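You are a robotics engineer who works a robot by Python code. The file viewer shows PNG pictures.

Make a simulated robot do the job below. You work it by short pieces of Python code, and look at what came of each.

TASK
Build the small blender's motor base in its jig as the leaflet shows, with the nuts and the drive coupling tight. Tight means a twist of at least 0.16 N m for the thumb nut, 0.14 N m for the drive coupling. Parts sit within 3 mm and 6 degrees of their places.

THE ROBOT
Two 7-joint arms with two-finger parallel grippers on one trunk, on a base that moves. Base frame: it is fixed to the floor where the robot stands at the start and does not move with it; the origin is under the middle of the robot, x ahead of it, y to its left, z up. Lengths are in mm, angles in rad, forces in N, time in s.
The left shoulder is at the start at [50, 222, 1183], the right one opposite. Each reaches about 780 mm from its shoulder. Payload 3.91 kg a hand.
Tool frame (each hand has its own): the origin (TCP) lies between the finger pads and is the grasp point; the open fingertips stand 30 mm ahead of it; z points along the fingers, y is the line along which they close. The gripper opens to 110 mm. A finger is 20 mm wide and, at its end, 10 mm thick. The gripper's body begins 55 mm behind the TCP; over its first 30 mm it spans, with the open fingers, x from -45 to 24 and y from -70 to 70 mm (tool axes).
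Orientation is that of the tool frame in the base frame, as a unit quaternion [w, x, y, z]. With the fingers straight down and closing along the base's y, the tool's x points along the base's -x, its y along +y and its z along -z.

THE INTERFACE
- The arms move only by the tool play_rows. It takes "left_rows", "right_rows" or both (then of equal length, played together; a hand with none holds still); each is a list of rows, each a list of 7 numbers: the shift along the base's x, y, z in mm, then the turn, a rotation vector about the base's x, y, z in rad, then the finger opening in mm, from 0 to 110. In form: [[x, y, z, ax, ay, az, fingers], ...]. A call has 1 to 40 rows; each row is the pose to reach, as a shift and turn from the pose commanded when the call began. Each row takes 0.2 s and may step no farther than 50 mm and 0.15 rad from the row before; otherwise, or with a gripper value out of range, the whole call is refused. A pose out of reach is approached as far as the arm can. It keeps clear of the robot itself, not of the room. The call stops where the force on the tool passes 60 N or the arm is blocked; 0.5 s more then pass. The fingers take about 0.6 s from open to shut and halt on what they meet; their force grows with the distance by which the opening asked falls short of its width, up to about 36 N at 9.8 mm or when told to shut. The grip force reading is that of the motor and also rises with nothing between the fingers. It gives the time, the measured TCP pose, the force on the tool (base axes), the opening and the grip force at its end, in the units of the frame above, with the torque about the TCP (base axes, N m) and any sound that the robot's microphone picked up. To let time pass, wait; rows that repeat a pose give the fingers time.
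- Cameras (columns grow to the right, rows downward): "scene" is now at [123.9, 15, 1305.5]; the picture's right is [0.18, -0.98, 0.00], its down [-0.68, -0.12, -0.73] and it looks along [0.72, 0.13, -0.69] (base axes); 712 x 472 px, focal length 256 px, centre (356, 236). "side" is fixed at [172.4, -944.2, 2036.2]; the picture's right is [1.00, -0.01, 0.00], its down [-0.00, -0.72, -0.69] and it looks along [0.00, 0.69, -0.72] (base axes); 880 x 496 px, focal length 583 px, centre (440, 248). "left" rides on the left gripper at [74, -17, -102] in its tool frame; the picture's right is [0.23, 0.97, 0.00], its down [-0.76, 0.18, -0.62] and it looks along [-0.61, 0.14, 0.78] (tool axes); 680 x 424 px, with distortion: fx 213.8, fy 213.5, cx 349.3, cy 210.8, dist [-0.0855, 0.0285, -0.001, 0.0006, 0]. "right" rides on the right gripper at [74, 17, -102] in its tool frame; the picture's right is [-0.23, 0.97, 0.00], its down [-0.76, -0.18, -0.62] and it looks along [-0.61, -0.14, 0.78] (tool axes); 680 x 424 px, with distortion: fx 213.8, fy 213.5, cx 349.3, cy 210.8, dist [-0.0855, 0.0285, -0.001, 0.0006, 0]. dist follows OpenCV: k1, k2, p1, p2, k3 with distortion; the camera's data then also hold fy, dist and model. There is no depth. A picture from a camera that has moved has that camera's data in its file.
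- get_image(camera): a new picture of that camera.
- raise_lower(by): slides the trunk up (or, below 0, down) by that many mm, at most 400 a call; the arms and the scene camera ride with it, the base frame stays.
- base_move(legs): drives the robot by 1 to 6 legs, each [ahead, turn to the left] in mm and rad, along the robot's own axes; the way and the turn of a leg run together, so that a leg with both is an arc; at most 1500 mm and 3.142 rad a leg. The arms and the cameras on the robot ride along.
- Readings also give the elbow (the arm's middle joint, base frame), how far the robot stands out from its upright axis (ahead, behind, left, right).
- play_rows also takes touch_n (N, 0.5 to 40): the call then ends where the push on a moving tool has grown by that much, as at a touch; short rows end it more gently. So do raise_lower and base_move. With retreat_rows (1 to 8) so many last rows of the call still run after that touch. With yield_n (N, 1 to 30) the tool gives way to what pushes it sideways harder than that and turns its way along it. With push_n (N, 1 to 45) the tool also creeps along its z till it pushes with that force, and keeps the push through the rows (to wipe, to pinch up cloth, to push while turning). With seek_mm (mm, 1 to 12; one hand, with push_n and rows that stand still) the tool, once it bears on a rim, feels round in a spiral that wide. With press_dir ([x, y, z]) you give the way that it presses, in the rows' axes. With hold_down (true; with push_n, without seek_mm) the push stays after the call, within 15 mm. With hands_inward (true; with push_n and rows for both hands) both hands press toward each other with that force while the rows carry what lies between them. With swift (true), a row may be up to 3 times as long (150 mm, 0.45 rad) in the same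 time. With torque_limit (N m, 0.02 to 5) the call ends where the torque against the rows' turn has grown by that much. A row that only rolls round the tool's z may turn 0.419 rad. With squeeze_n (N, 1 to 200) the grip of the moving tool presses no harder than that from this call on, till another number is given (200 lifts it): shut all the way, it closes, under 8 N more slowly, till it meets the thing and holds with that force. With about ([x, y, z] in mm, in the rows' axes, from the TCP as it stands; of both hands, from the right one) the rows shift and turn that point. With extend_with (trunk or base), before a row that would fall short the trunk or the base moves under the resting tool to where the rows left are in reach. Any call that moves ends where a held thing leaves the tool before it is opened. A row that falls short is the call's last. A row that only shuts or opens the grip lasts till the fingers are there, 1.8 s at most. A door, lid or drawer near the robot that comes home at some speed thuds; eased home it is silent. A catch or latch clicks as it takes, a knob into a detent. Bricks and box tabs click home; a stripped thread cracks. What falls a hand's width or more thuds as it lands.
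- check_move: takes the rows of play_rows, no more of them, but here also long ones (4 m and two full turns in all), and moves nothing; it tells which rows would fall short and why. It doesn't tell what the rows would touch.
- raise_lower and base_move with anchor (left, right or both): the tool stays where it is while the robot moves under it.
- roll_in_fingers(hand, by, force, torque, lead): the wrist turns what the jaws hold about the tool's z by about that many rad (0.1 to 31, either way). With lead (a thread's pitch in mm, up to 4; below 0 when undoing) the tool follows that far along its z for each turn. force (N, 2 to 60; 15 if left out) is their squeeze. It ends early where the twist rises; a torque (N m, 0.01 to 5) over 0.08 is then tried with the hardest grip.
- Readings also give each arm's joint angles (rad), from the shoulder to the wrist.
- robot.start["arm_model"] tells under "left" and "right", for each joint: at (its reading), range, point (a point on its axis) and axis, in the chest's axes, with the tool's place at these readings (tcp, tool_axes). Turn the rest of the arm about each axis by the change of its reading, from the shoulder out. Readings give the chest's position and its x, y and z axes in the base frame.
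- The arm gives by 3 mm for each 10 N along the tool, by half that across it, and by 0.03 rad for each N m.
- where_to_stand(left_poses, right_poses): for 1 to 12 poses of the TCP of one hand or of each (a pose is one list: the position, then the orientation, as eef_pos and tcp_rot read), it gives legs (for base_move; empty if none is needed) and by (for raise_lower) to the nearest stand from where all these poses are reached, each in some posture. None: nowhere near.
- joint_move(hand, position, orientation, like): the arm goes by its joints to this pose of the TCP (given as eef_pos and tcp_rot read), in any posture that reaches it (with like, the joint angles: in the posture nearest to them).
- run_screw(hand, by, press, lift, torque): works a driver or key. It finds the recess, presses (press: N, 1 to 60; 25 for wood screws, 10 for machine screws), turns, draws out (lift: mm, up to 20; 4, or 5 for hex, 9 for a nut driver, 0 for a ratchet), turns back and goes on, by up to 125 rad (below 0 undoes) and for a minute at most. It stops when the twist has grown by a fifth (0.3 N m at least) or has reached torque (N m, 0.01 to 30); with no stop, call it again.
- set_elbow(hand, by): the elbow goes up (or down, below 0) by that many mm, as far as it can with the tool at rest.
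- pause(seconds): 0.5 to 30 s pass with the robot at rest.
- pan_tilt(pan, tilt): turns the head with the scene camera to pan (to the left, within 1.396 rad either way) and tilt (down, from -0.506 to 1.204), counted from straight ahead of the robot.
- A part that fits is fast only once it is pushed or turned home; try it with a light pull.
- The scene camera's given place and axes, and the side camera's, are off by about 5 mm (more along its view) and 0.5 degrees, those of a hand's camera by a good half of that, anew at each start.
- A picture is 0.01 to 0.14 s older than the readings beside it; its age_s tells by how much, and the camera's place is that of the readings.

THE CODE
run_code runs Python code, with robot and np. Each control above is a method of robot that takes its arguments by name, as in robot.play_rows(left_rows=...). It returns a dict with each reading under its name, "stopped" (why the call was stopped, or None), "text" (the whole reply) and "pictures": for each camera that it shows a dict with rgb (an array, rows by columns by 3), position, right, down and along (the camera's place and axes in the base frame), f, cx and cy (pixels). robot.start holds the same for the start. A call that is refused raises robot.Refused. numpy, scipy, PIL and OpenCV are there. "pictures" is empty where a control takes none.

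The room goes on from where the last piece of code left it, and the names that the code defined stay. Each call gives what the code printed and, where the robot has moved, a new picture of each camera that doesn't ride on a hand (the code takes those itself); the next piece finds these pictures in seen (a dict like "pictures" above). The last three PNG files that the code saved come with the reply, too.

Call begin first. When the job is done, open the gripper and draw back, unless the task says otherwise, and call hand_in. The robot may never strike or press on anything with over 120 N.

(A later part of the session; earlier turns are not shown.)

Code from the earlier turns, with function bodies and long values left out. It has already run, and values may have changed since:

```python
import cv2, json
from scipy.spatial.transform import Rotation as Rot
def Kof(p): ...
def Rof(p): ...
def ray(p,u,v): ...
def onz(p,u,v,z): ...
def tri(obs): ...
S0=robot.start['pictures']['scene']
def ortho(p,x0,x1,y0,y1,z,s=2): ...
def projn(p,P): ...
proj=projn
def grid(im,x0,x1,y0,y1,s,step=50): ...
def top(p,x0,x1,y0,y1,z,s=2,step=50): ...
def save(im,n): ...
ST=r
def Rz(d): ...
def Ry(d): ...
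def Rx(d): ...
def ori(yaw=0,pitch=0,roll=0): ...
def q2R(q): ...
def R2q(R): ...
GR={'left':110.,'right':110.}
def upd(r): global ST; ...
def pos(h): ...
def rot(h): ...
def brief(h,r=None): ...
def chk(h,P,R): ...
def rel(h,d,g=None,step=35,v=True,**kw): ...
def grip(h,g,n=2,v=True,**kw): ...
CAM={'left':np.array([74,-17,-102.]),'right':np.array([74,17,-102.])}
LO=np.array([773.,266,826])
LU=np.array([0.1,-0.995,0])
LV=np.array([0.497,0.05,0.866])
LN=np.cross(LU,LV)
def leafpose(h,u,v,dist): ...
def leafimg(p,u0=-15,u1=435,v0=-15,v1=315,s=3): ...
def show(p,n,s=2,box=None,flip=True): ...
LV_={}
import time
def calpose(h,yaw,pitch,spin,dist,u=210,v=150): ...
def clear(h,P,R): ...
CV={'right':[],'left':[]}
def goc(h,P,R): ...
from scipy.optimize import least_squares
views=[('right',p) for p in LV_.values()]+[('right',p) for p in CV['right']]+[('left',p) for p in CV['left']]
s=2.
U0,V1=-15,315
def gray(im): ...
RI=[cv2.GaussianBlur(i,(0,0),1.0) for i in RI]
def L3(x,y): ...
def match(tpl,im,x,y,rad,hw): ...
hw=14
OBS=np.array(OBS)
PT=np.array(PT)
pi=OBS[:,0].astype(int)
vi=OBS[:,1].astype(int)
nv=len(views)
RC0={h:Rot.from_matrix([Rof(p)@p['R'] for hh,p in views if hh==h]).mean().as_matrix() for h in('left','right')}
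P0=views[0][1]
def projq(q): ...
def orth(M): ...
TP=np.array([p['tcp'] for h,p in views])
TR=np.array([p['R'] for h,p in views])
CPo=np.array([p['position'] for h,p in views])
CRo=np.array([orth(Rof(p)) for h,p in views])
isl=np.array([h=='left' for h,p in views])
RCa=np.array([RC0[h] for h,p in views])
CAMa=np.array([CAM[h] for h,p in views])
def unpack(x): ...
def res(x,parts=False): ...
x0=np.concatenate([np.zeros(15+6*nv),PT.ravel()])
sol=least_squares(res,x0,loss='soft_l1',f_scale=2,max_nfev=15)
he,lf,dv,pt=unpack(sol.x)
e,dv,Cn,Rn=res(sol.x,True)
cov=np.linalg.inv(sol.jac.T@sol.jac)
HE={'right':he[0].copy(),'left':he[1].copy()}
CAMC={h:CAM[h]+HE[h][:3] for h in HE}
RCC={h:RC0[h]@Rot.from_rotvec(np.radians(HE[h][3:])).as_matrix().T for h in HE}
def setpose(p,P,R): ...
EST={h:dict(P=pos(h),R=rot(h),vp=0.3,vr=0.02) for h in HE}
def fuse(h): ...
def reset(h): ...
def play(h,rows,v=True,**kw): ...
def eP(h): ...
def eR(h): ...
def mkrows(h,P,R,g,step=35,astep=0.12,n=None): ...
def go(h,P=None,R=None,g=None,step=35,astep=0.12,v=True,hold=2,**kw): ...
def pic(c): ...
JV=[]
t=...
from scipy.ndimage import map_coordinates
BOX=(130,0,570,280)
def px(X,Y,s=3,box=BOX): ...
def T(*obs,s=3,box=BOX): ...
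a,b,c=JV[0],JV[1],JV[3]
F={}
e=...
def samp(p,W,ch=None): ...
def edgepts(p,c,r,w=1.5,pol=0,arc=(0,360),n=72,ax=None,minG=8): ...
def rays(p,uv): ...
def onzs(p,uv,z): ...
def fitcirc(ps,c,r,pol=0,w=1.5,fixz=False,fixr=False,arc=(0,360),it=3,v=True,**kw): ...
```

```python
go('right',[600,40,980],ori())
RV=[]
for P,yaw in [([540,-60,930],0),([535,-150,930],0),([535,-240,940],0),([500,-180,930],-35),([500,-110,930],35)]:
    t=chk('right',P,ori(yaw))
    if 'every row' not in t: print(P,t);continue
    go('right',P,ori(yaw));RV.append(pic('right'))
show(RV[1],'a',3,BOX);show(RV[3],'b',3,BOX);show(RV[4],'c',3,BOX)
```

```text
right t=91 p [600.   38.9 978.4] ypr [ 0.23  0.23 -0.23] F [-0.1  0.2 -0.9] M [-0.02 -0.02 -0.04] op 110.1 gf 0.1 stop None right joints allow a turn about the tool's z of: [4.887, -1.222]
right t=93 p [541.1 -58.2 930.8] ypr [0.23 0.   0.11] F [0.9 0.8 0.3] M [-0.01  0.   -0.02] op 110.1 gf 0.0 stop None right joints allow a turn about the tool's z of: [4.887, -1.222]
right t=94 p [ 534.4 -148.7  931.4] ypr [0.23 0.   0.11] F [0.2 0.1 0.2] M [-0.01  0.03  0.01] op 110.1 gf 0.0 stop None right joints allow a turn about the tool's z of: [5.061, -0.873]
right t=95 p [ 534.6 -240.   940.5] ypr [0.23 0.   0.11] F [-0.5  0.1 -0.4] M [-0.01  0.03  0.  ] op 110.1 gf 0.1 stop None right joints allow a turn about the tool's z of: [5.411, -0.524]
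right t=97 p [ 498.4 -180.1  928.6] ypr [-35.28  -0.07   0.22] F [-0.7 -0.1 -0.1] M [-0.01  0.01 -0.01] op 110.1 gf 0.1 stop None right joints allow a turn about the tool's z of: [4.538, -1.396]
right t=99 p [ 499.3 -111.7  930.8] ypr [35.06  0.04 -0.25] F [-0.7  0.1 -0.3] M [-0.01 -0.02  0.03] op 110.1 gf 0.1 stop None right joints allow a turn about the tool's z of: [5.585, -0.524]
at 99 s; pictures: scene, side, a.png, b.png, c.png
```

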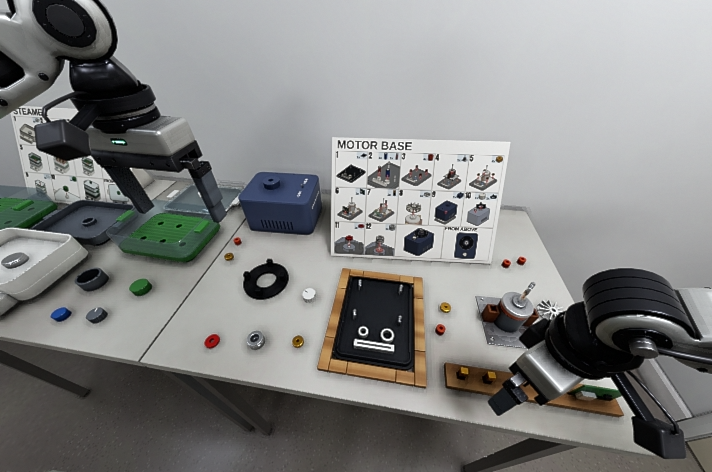

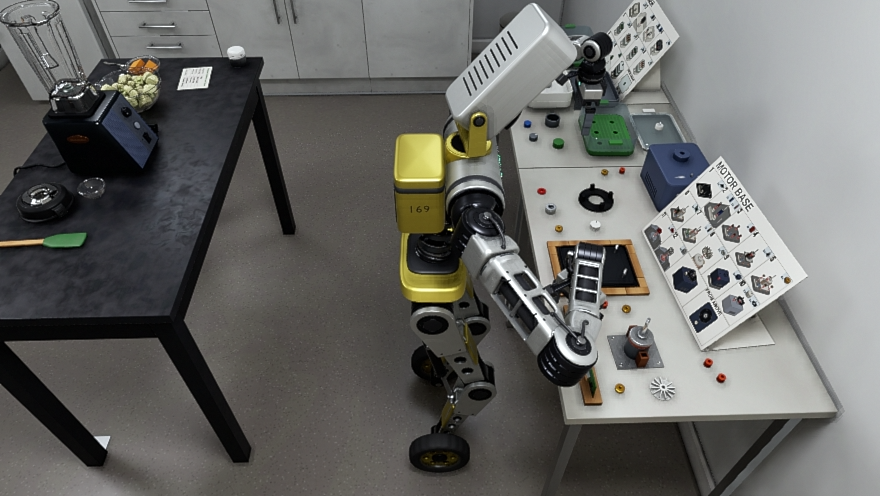

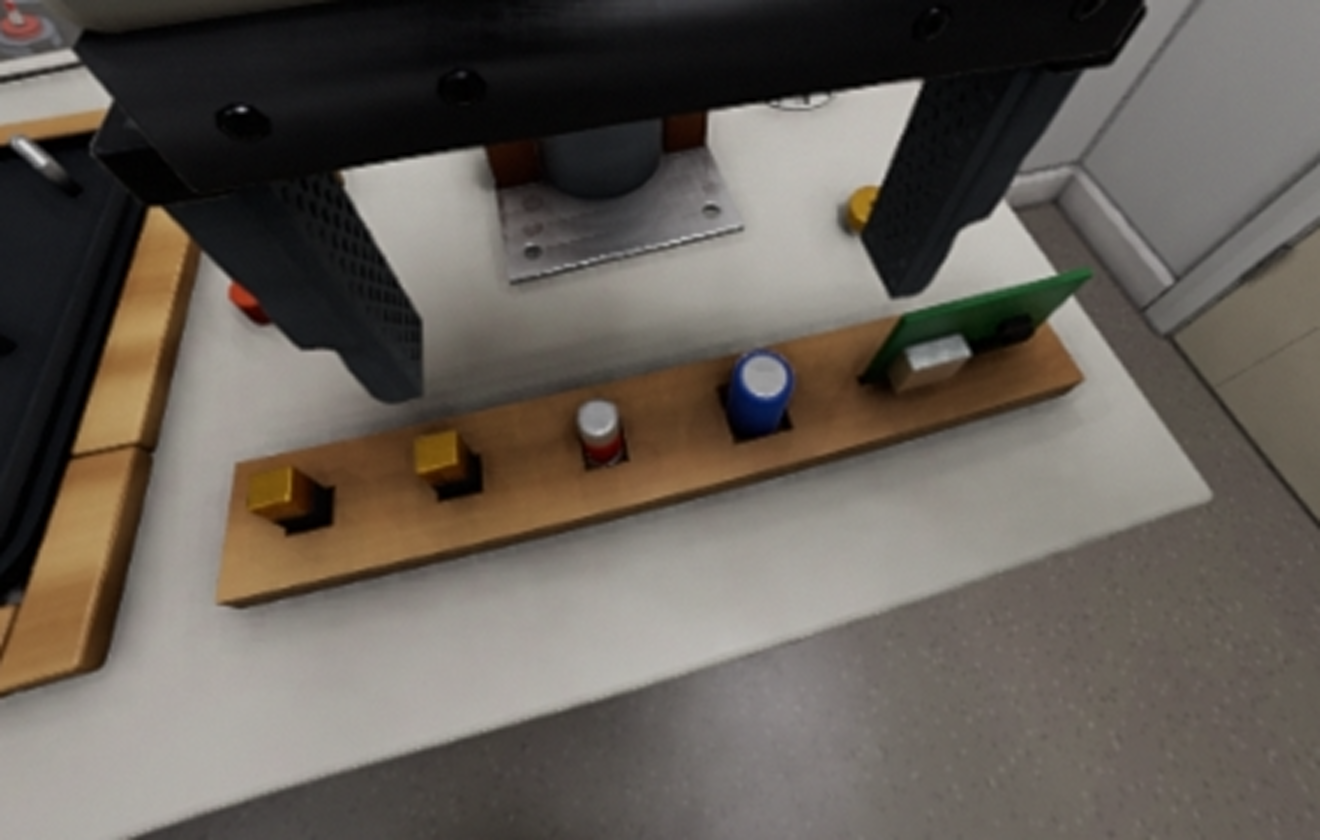

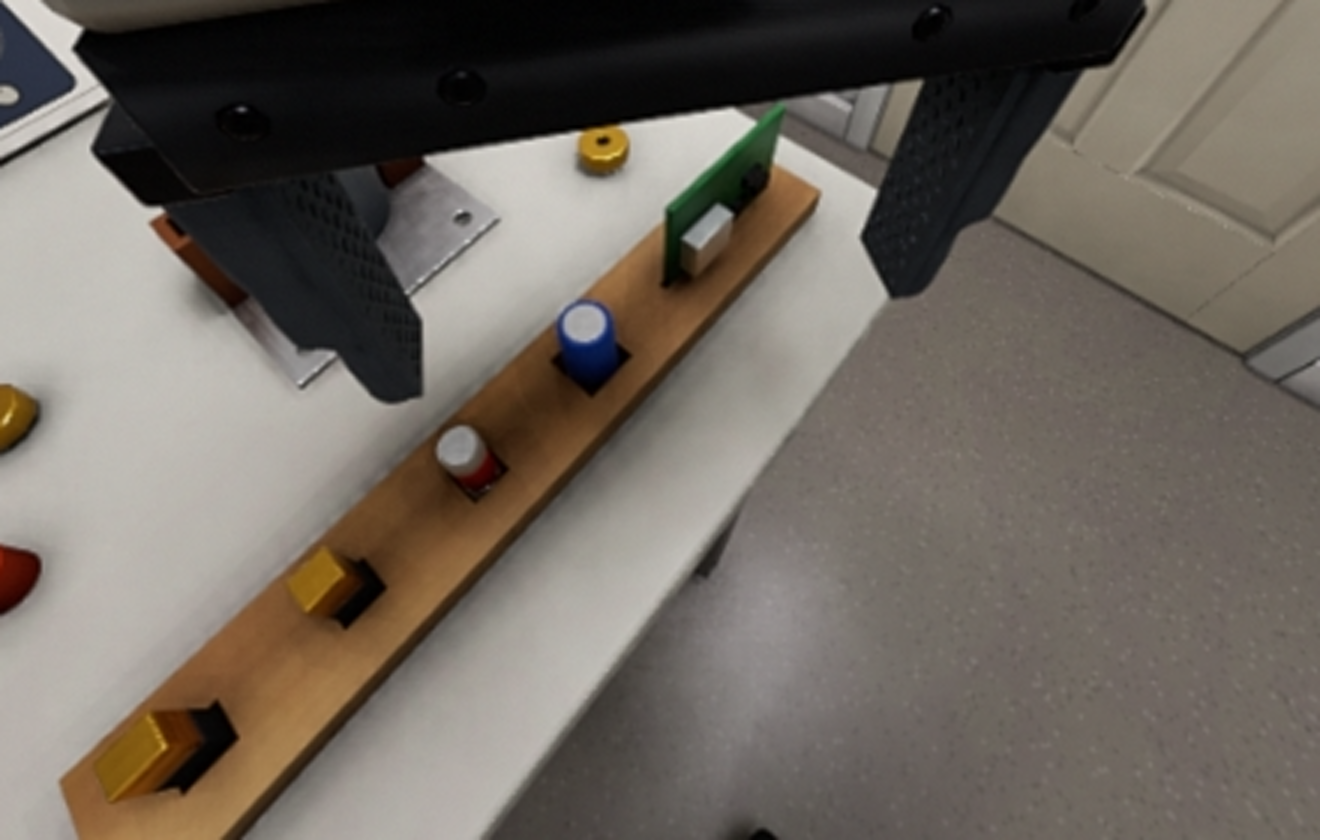

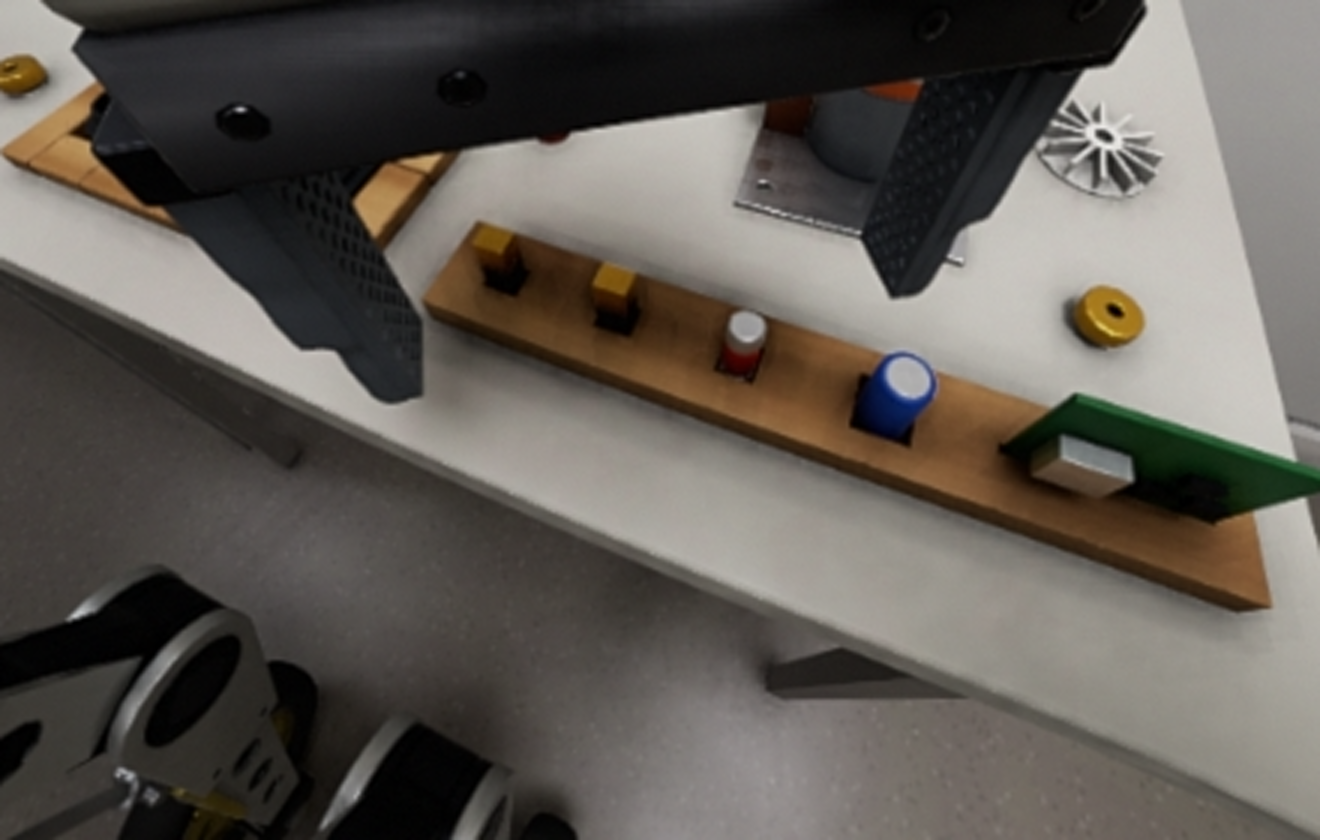

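```python
a,b,c=RV[1],RV[3],RV[4]
for n,o in dict(capT=[(a,766,374),(b,585,322),(c,909,377)],fuseT=[(a,597,417),(b,459,445),(c,746,326)],br2=[(a,437,453),(b,317,582),(c,614,280)],br1=[(a,271,488),(b,130,755),(c,492,240)],
 pcbL=[(a,903,314),(b,668,211),(c,1076,397)],pcbR=[(a,1088,271),(b,782,107)],rackFR=[(a,1084,379),(b,820,192),(c,1271,605)],rackFL=[(a,217,601),(c,423,300)],rackBL=[(a,236,464),(b,61,783),(c,479,222)],
 plFL=[(a,510,281),(b,301,386),(c,735,204)],plFR=[(a,743,226),(b,498,219),(c,963,262)],tab=[(a,1212,496),(b,733,108)],nutR=[(b,603,141),(c,1115,311)],hFL=[(a,532,251),(c,763,185)],hFR=[(a,711,211),(b,462,217)],fan=[(c,1104,135),(c,1104,135),(S0,0,0)][:0] or [(a,1084,379),(b,820,192)],hsink=[(a,960,335),(b,720,206),(c,1128,453)]).items():
    F[n],e=T(*o);print(n,F[n],e)
x=fitcirc(RV[1:],F['capT'],6,pol=-1,w=1.2);F['capT']=x[:3]
x=fitcirc(RV[1:],F['capT'],8.5,w=1.2,fixz=True)
x=fitcirc([RV[1],RV[3],RV[4]],F['fuseT'],5.3,w=1.2,pol=-1)
save(np.vstack([top(p,495,555,-300,0,F['br1'][2],4.5,10) for p in (RV[0],RV[1],RV[2],RV[4])]),'a')
```

```text
capT [ 533.56 -181.81  848.21] [0.83 0.4  0.46]
fuseT [ 531.68 -128.75  848.4 ] [0.5  0.23 0.47]
br2 [530.35 -81.72 849.69] [0.7  0.9  0.42]
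br1 [531.86 -32.29 845.15] [0.69 0.28 0.54]
pcbL [ 535.98 -224.83  864.04] [0.72 0.47 0.34]
pcbR [ 535.45 -291.    866.25] [0.36 0.36]
rackFR [ 513.86 -299.37  824.91] [0.53 0.49 0.15]
rackFL [510.76  -7.43 819.53] [0.22 0.22]
rackBL [552.13  -6.14 818.31] [0.56 1.11 0.58]
plFL [ 616.4  -101.93  801.9 ] [0.31 0.42 0.19]
plFR [ 618.6  -205.07  807.48] [1.21 1.03 0.34]
tab [ 461.29 -145.47 1014.54] [3.45 3.45]
nutR [ 611.47 -264.48  815.36] [0.13 0.13]
hFL [ 614.87 -113.9   822.77] [0.72 0.72]
hFR [ 629.64 -193.89  808.8 ] [0.61 0.61]
fan [ 513.17 -297.29  827.54] [0.5 0.5]
hsink [ 526.89 -241.72  859.04] [0.89 0.77 0.41]
circ [ 532.93 -180.84  849.06    6.9 ] n [72, 19, 72, 72] mad 0.13
circ [ 533.06 -179.62  849.06    8.  ] n [44, 32, 35, 47] mad 0.28
circ [ 531.74 -128.65  848.49    5.63] n [72, 72, 72] mad 0.20
at 99 s; pictures: a.png
```

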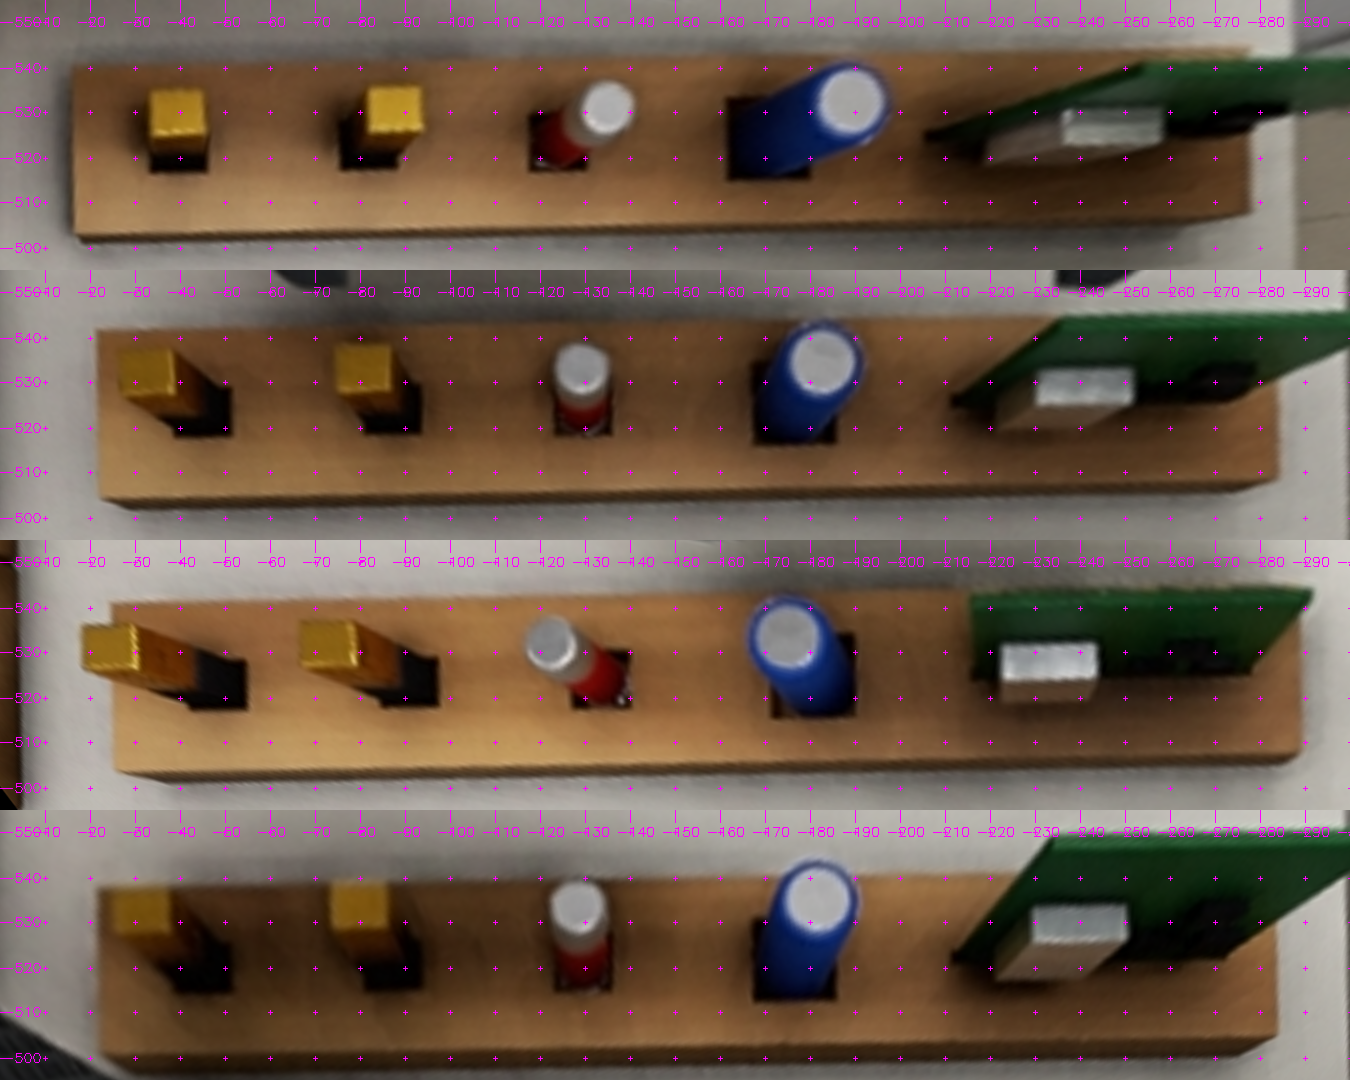

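```python
def TO(z,*obs): return tri([(p,*proj(p,[x,y,z])[0]) for p,x,y in obs])
def oxy(X,Y,x1,y1,s,H=None):
    if H: Y=Y%H
    return x1-Y/s,y1-X/s
z0=F['br1'][2];ps=(RV[0],RV[1],RV[2],RV[4])
for n,o in dict(fuseT=[(607,107),(582,368),(550,643),(578,905)],capT=[(851,100),(822,361),(786,635),(818,899)],br1=[(178,112),(147,371),(110,647),(141,909)],br2=[(394,109),(363,368),(328,644),(359,903)],rackFL=[(73,235),(98,498),(113,770),(97,1053)],rackFR=[(1252,212),(1279,479),(1302,750),(1277,1037)],rackBL=[(71,66),(96,330),(111,603),(96,887)],pcbL=[(1143,63),(1060,320),(970,596),(1054,838)],hsL=[(1063,109),(1037,371),(1001,644),(1033,906)]).items():
    F[n],e=TO(z0,*[(p,*oxy(X,Y,555,0,4.5,270)) for p,(X,Y) in zip(ps,o)]);print(n,F[n],e)
x=fitcirc(RV,F['capT'],6.5,pol=-1,w=1.2);F['capT']=x[:3]
x=fitcirc(RV,F['capT'],8.5,w=1.0,fixz=True,arc=(-60,60))
x=fitcirc(RV,F['fuseT'],5.3,w=1.2,pol=-1);F['fuseT']=x[:3]
save(np.vstack([top(p,505,545,-300,0,F['br1'][2],4.5,10) for p in RV]),'a')
```

```text
fuseT [ 527.45 -129.02  857.79] [0.56 1.   0.42 0.52]
capT [ 528.31 -178.47  859.22] [0.45 0.96 0.56 0.9 ]
br1 [525.74 -39.79 859.97] [0.57 1.33 0.49 0.82]
br2 [526.58 -84.24 859.79] [0.74 1.07 0.32 0.35]
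rackFL [505.8  -14.88 834.2 ] [0.92 1.2  0.57 0.61]
rackFR [ 510.85 -293.8   832.54] [0.24 0.91 0.55 1.16]
rackBL [545.22 -14.38 834.03] [0.54 1.28 0.52 0.82]
pcbL [ 528.41 -217.08  878.56] [0.52 0.77 0.56 0.84]
hsL [ 526.67 -222.83  858.79] [0.58 0.76 0.51 0.58]
circ [ 527.85 -178.24  858.96    6.52] n [72, 36, 72, 72, 72] mad 0.37
circ [ 527.35 -178.6   858.96    7.95] n [60, 55, 54, 72] mad 0.23
circ [ 527.02 -128.79  857.76    5.24] n [72, 46, 60, 60, 72] mad 0.30
at 99 s; pictures: a.png
```

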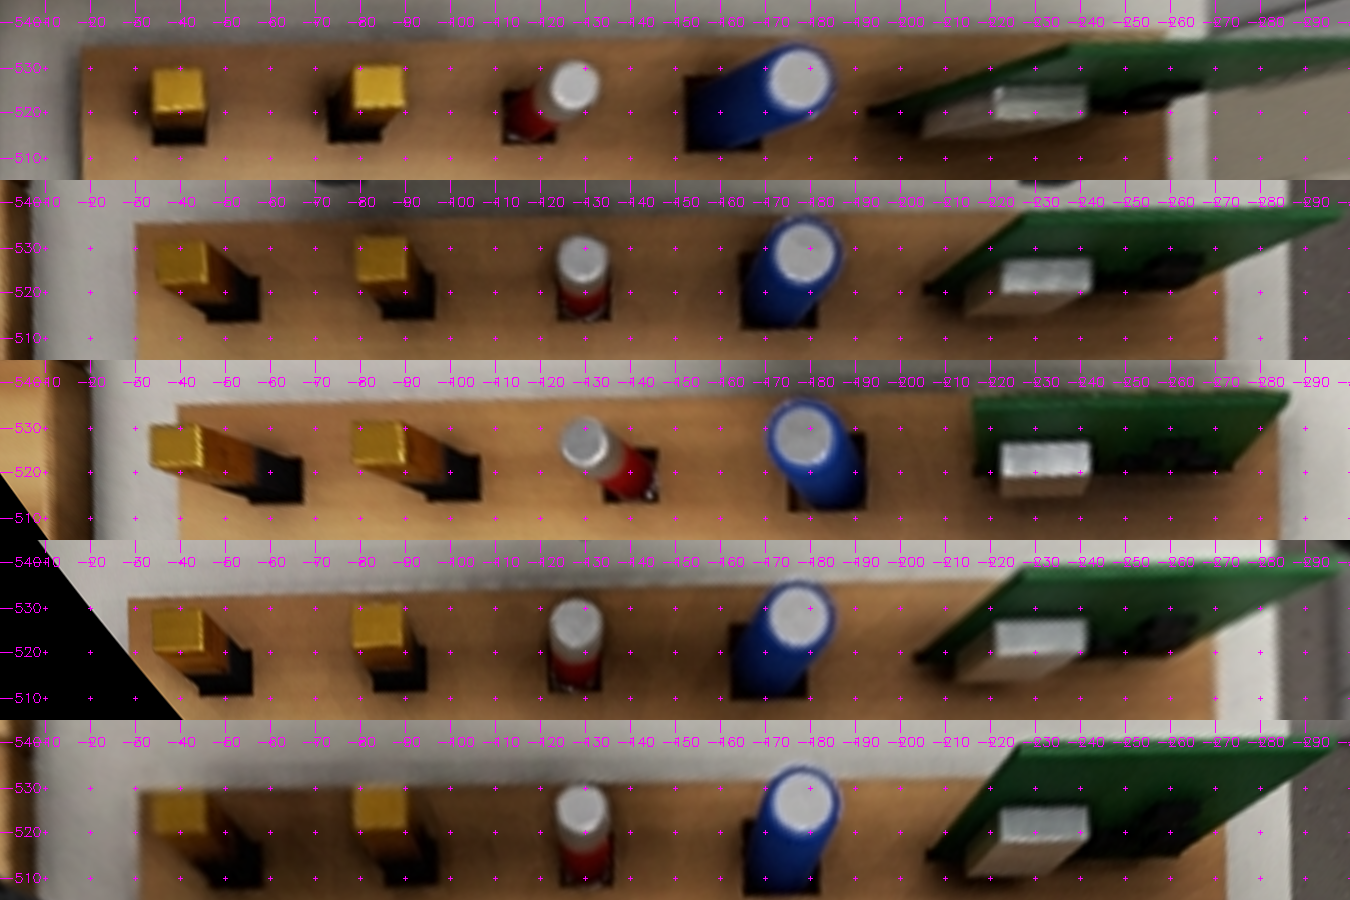

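```python
go('right',[527.7,-178.4,930],ori(0.9),g=32)
go('right',[527.7,-178.4,897])
p=pic('right');x=fitcirc([p],F['capT'],6.5,pol=-1,w=1.5,fixz=True)
def draw(p,n,lines,box=(260,40,450,240),s=6,pts=()):
    im=cv2.resize(p['rgb'][box[1]:box[3],box[0]:box[2]],None,fx=s,fy=s,interpolation=cv2.INTER_CUBIC)[::-1,::-1].copy()
    im=(255*(im/255.)**0.7).astype(np.uint8)
    def cv(W):
        uv=proj(p,W);return np.stack([(box[2]-uv[:,0]-0.5)*s-0.5,(box[3]-uv[:,1]-0.5)*s-0.5],1)
    for W,col in lines: cv2.polylines(im,[np.round(cv(W)*16).astype(np.int32)],False,col,1,cv2.LINE_AA,4)
    for W,col in pts:
        for q in cv(W): cv2.drawMarker(im,tuple(np.round(q).astype(int).tolist()),col,cv2.MARKER_CROSS,9,1)
    if n: save(im,n)
    return im
def circ(c,r,R=np.eye(3)):
    t=np.linspace(0,2*np.pi,49);return np.array(c)+np.stack([r*np.cos(t),r*np.sin(t),0*t],1)@R.T
def tw(p,q): return p['tcp']+np.atleast_2d(q)@p['R'].T
def fing(p,w=10):
    o=p['op']/2
    return [(tw(p,[[-w,sg*o,0],[-w,sg*o,30],[w,sg*o,30],[w,sg*o,0]]),(0,255,0)) for sg in(-1,1)]
G,Y_,M_,C_=(0,255,0),(255,255,0),(255,0,255),(0,255,255)
draw(p,'a',fing(p)+[(circ(x[:3],8),Y_),(circ([*x[:2],834],8),Y_)])
```

```text
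right t=101 p [ 529.4 -179.4  932.1] ypr [ 0.57  0.11 -0.  ] F [0.1 0.2 0. ] M [-0.03  0.04  0.  ] op 31.9 gf 0.0 stop None right joints allow a turn about the tool's z of: [5.061, -0.698]
right t=102 p [ 526.3 -176.5  894.1] ypr [ 0.8  -0.   -0.11] F [0.5 0.2 0.6] M [-0.03  0.   -0.02] op 31.9 gf 0.0 stop None right joints allow a turn about the tool's z of: [5.236, -0.873]
circ [ 527.81 -178.57  858.96    6.56] n [72] mad 0.00
at 102 s; pictures: scene, side, a.png
```

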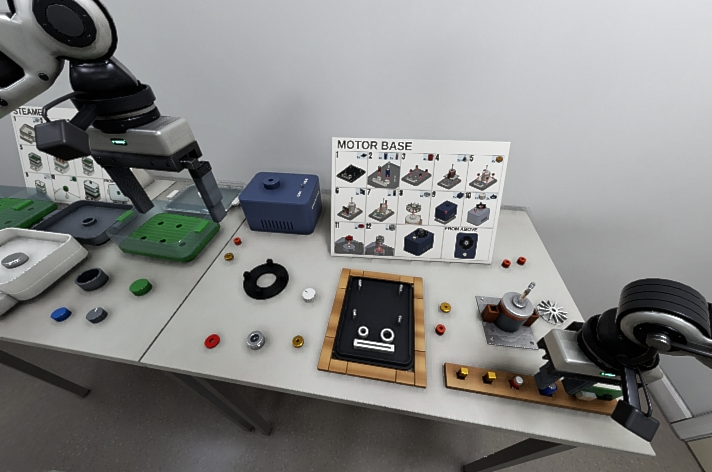

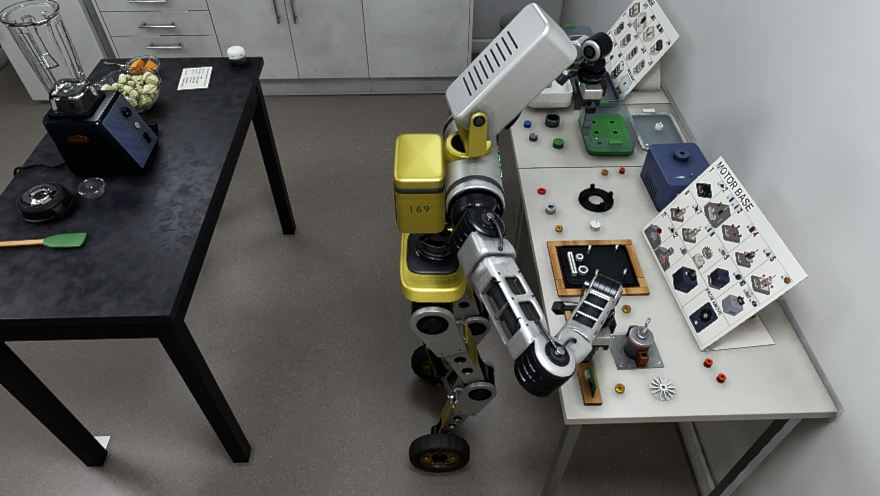

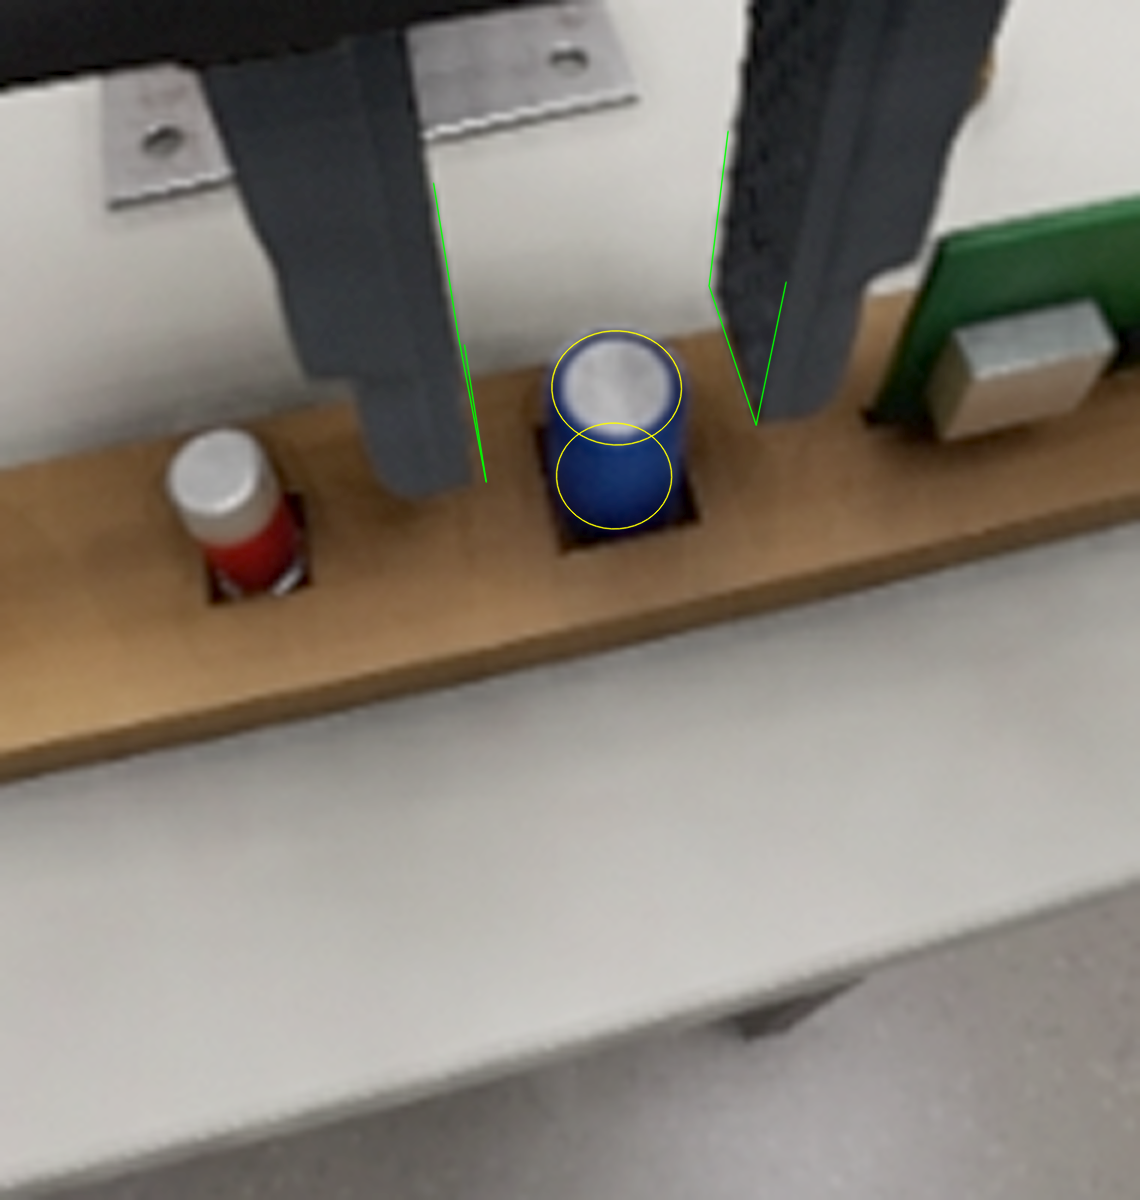

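```python
print(EST['right'])
go('right',[527.8,-178.6,873],ori(0.9),step=15)
p0=pic('right');x=fitcirc([p0],F['capT'],6.5,pol=-1,w=1.5,fixz=True);print(eP('right'))
r=grip('right',0,2,squeeze_n=20)
p1=pic('right')
rel('right',[0,0,40],step=8)
p2=pic('right')
B2=(300,80,410,220)
save(np.hstack([draw(q,None,fing(q),B2,4) for q in(p0,p1,p2)]),'a')
```

```text
{'P': array([ 526.3, -176.5,  894.1]), 'R': array([[-1.  , -0.01,  0.  ],
       [-0.01,  1.  , -0.  ],
       [ 0.  , -0.  , -1.  ]]), 'vp': 0.3, 'vr': 0.022}
right t=103 p [ 527.5 -179.2  873.3] ypr [ 0.8 -0.   0. ] F [ 0.8  0.5 -0.5] M [0.01 0.01 0.01] op 31.9 gf 0.0 stop None right joints allow a turn about the tool's z of: [5.236, -0.873]
circ [ 528.65 -179.03  858.96    6.5 ] n [72] mad 0.00
[ 527.64 -178.91  873.16]
right t=104 p [ 527.4 -179.3  873.2] ypr [ 0.8   0.11 -0.  ] F [ 0.3 -0.2  0.1] M [0.03 0.02 0.02] op 16.6 gf 17.6 stop None right joints allow a turn about the tool's z of: [5.236, -0.873]
right t=105 p [ 528.1 -177.5  914. ] ypr [ 0.8 -0.   0. ] F [-1.7  0.6  0.2] M [-0.01 -0.01  0.04] op 16.6 gf 17.7 stop None right joints allow a turn about the tool's z of: [5.236, -0.873]
at 105 s; pictures: scene, side, a.png
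```

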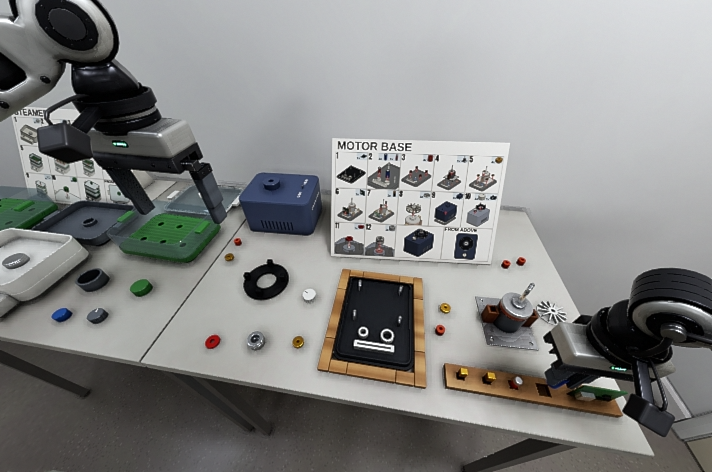

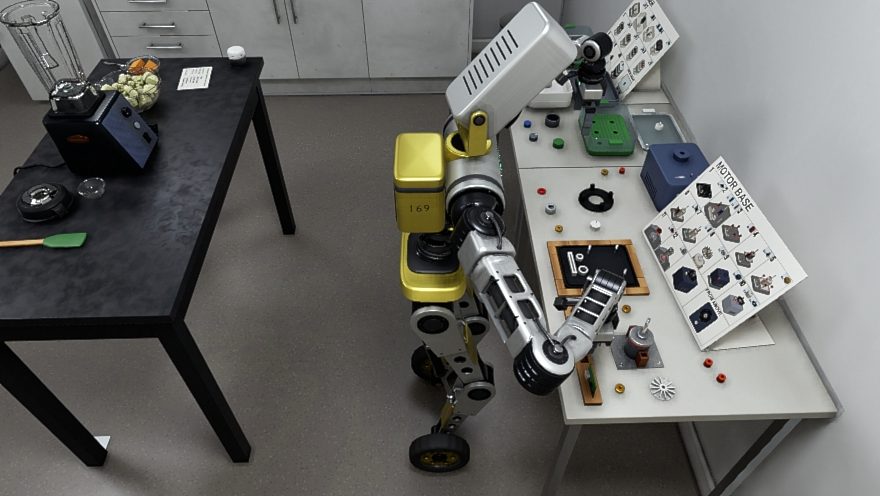

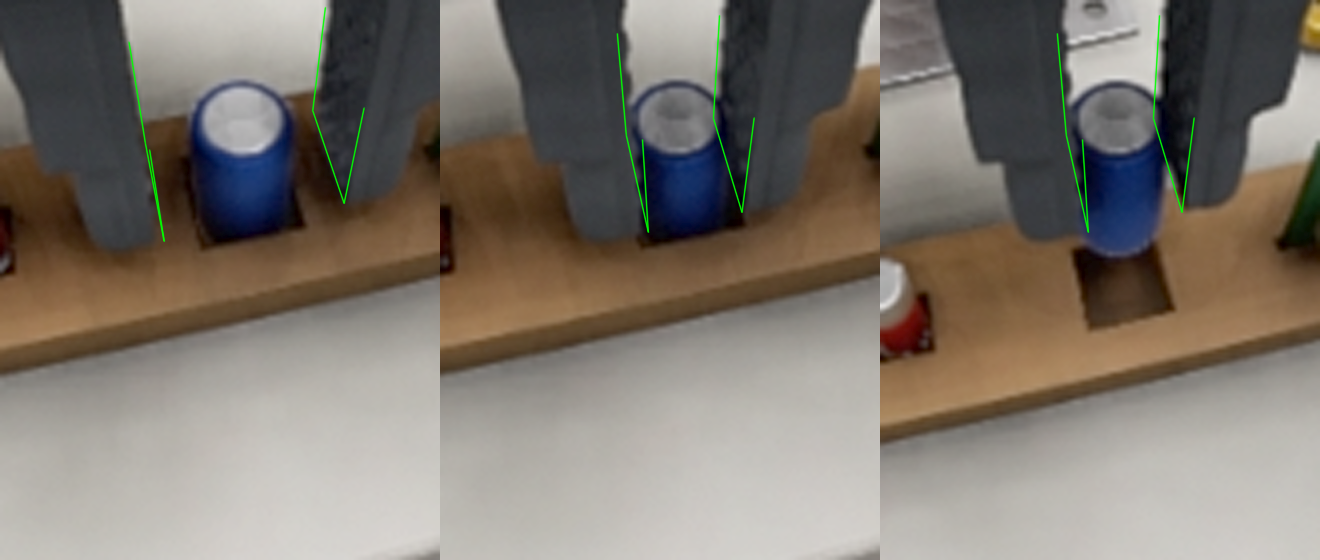

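```python
SOCK={'cap':np.array([574.8,98.4,841.7]),'fuse':np.array([574.1,147.1,841.7])};JY=0.85
go('right',[535,-150,945]);go('right',[574,98.4,945],ori(JY));go('right',[574,98.4,903],step=15)
p=pic('right');print(eP('right'))
xs=fitcirc([p],SOCK['cap'],12.68,pol=-1,fixz=True,arc=(80,280))
xf=fitcirc([p],SOCK['fuse'],9.72,pol=-1,fixz=True)
xt=fitcirc([p],tw(p,[-1,0,14.2])[0],6.5,pol=-1,fixz=True)
draw(p,'a',[(circ(xs[:3],9.25),G),(circ(xs[:3],12.68),G),(circ(xt[:3],8.5),Y_),(circ(xt[:3]-[0,0,35],8.5),Y_)],(290,60,440,220),8)
```

```text
right t=106 p [ 535.7 -150.6  947.8] ypr [ 0.8   0.11 -0.  ] F [ 0.8 -0.2 -0.4] M [0.   0.01 0.  ] op 16.6 gf 17.5 stop None right joints allow a turn about the tool's z of: [5.061, -0.873]
right t=108 p [572.9  99.9 942.8] ypr [ 0.8   0.11 -0.  ] F [ 0.6 -0.1 -0.2] M [-0.02  0.03  0.  ] op 16.6 gf 17.7 stop None right joints allow a turn about the tool's z of: [4.712, -1.396]
right t=110 p [574.7  97.1 901.9] ypr [ 0.8   0.11 -0.  ] F [ 0.  -0.4 -0.2] M [0.01 0.02 0.03] op 16.6 gf 17.5 stop None right joints allow a turn about the tool's z of: [4.887, -1.396]
[574.38  97.7  902.41]
circ [575.76  98.66 841.7   12.89] n [72] mad 0.10
circ [574.76 147.58 841.7    9.77] n [72] mad 0.09
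circ [575.67  98.27 888.21   6.52] n [72] mad 0.09
at 110 s; pictures: scene, side, a.png
```

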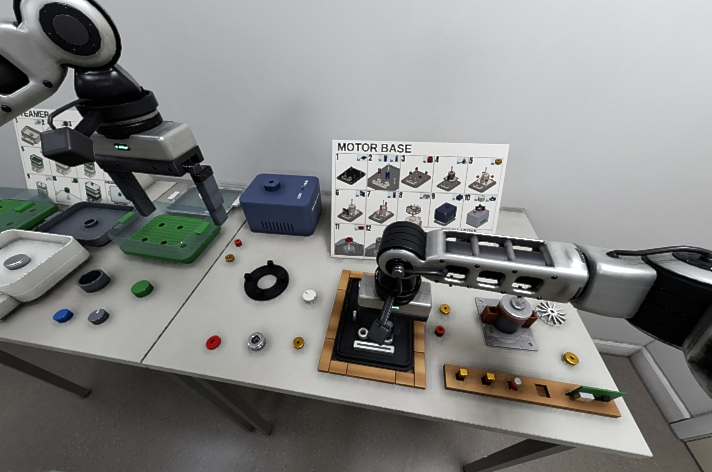

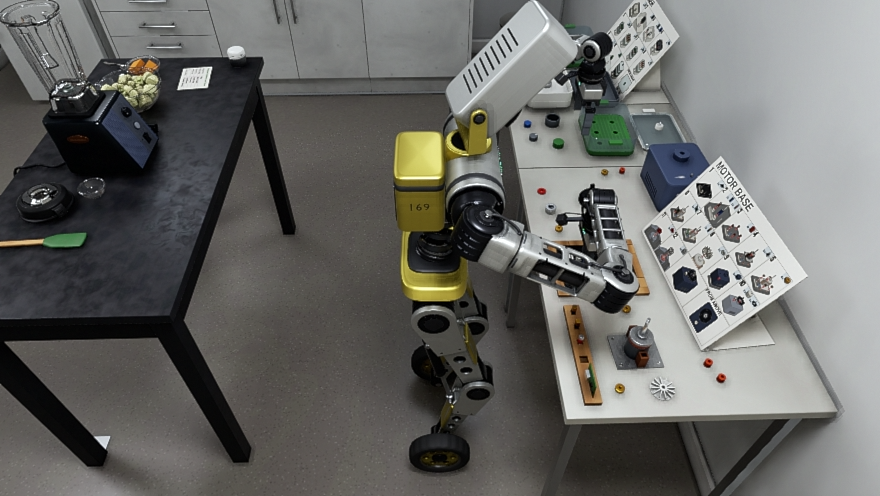

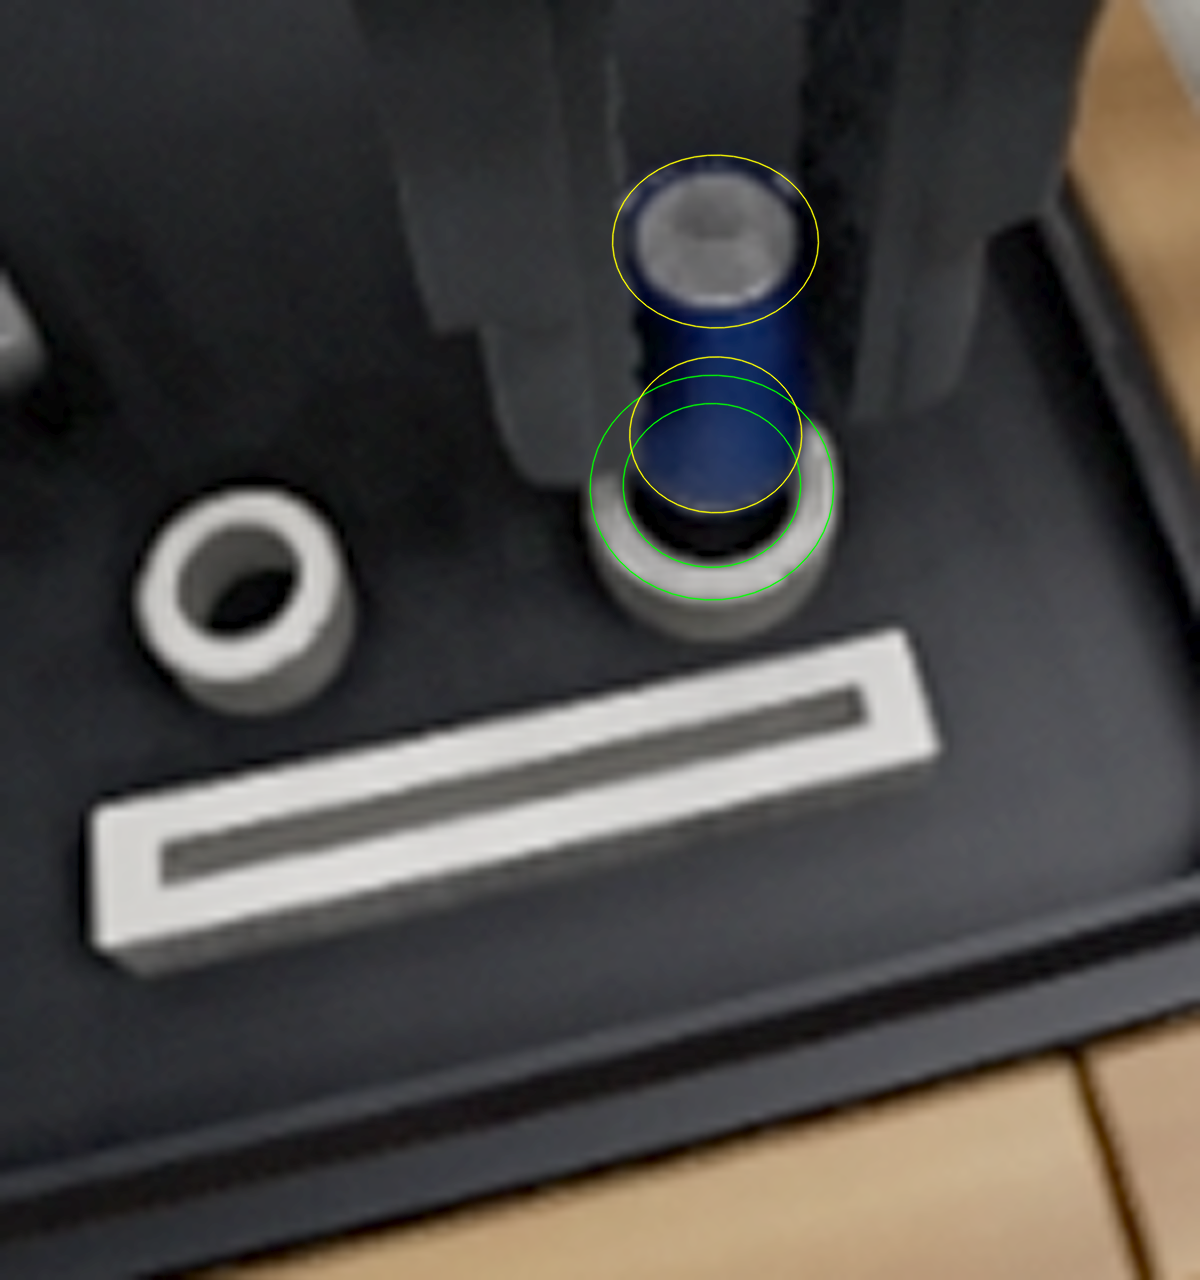

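```python
def play(h,rows,v=True,**kw):
    rows=[[float(x) for x in r] for r in rows]
    r=upd(robot.play_rows(**{h+'_rows':rows},**kw));GR[h]=rows[-1][6]
    E=EST[h];d=np.array(rows[-1][:3]);w=np.array(rows[-1][3:6])
    Pn=E['P']+d;Rn=Rot.from_rotvec(w).as_matrix()@E['R']
    if r['stopped'] or set(kw)&{'push_n','yield_n','about','seek_mm'} or np.linalg.norm(Pn-pos(h))>4.5 or Rot.from_matrix(Rn@rot(h).T).magnitude()>0.02: reset(h)
    else:
        E['P'],E['R']=Pn,Rn
        if np.linalg.norm(d)+np.linalg.norm(w)>0:
            E['vp']+=0.02+min(0.3,(np.linalg.norm(d)/200)**2+(np.linalg.norm(w)/1.5)**2);E['vr']+=0.0005+min(0.008,0.008*(np.linalg.norm(d)/200)**2+0.008*np.linalg.norm(w)**2);fuse(h)
    if v or r['stopped']: brief(h)
    return r
rel('right',[0,0.3,-8],step=3,touch_n=4)
p=pic('right')
xs=fitcirc([p],SOCK['cap'],12.68,pol=-1,fixz=True,arc=(100,260),fixr=True)
xf=fitcirc([p],SOCK['fuse'],9.72,pol=-1,fixz=True)
xt=fitcirc([p],tw(p,[-1,0,14.2])[0],6.5,pol=-1,fixz=True)
d=xs[:2]-xt[:2];print(d)
if np.linalg.norm(d)<1.0:
    r=rel('right',[0,0,-20],step=1.5,touch_n=6)
    p=pic('right')
draw(p,'a',[(circ(xs[:3],9.25),G)],(290,60,440,220),6);
```

```text
right t=110 p [574.7  97.1 896.8] ypr [ 0.8   0.11 -0.  ] F [-0.5 -0.1 -0.2] M [-0.01 -0.02  0.  ] op 16.6 gf 17.7 stop None right joints allow a turn about the tool's z of: [5.061, -1.396]
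circ [574.32  98.06 841.7   12.68] n [71] mad 0.11
circ [573.6  147.04 841.7    9.73] n [72] mad 0.10
circ [575.79  98.23 881.12   6.52] n [72] mad 0.10
[-1.47 -0.17]
at 110 s; pictures: scene, side, a.png
```

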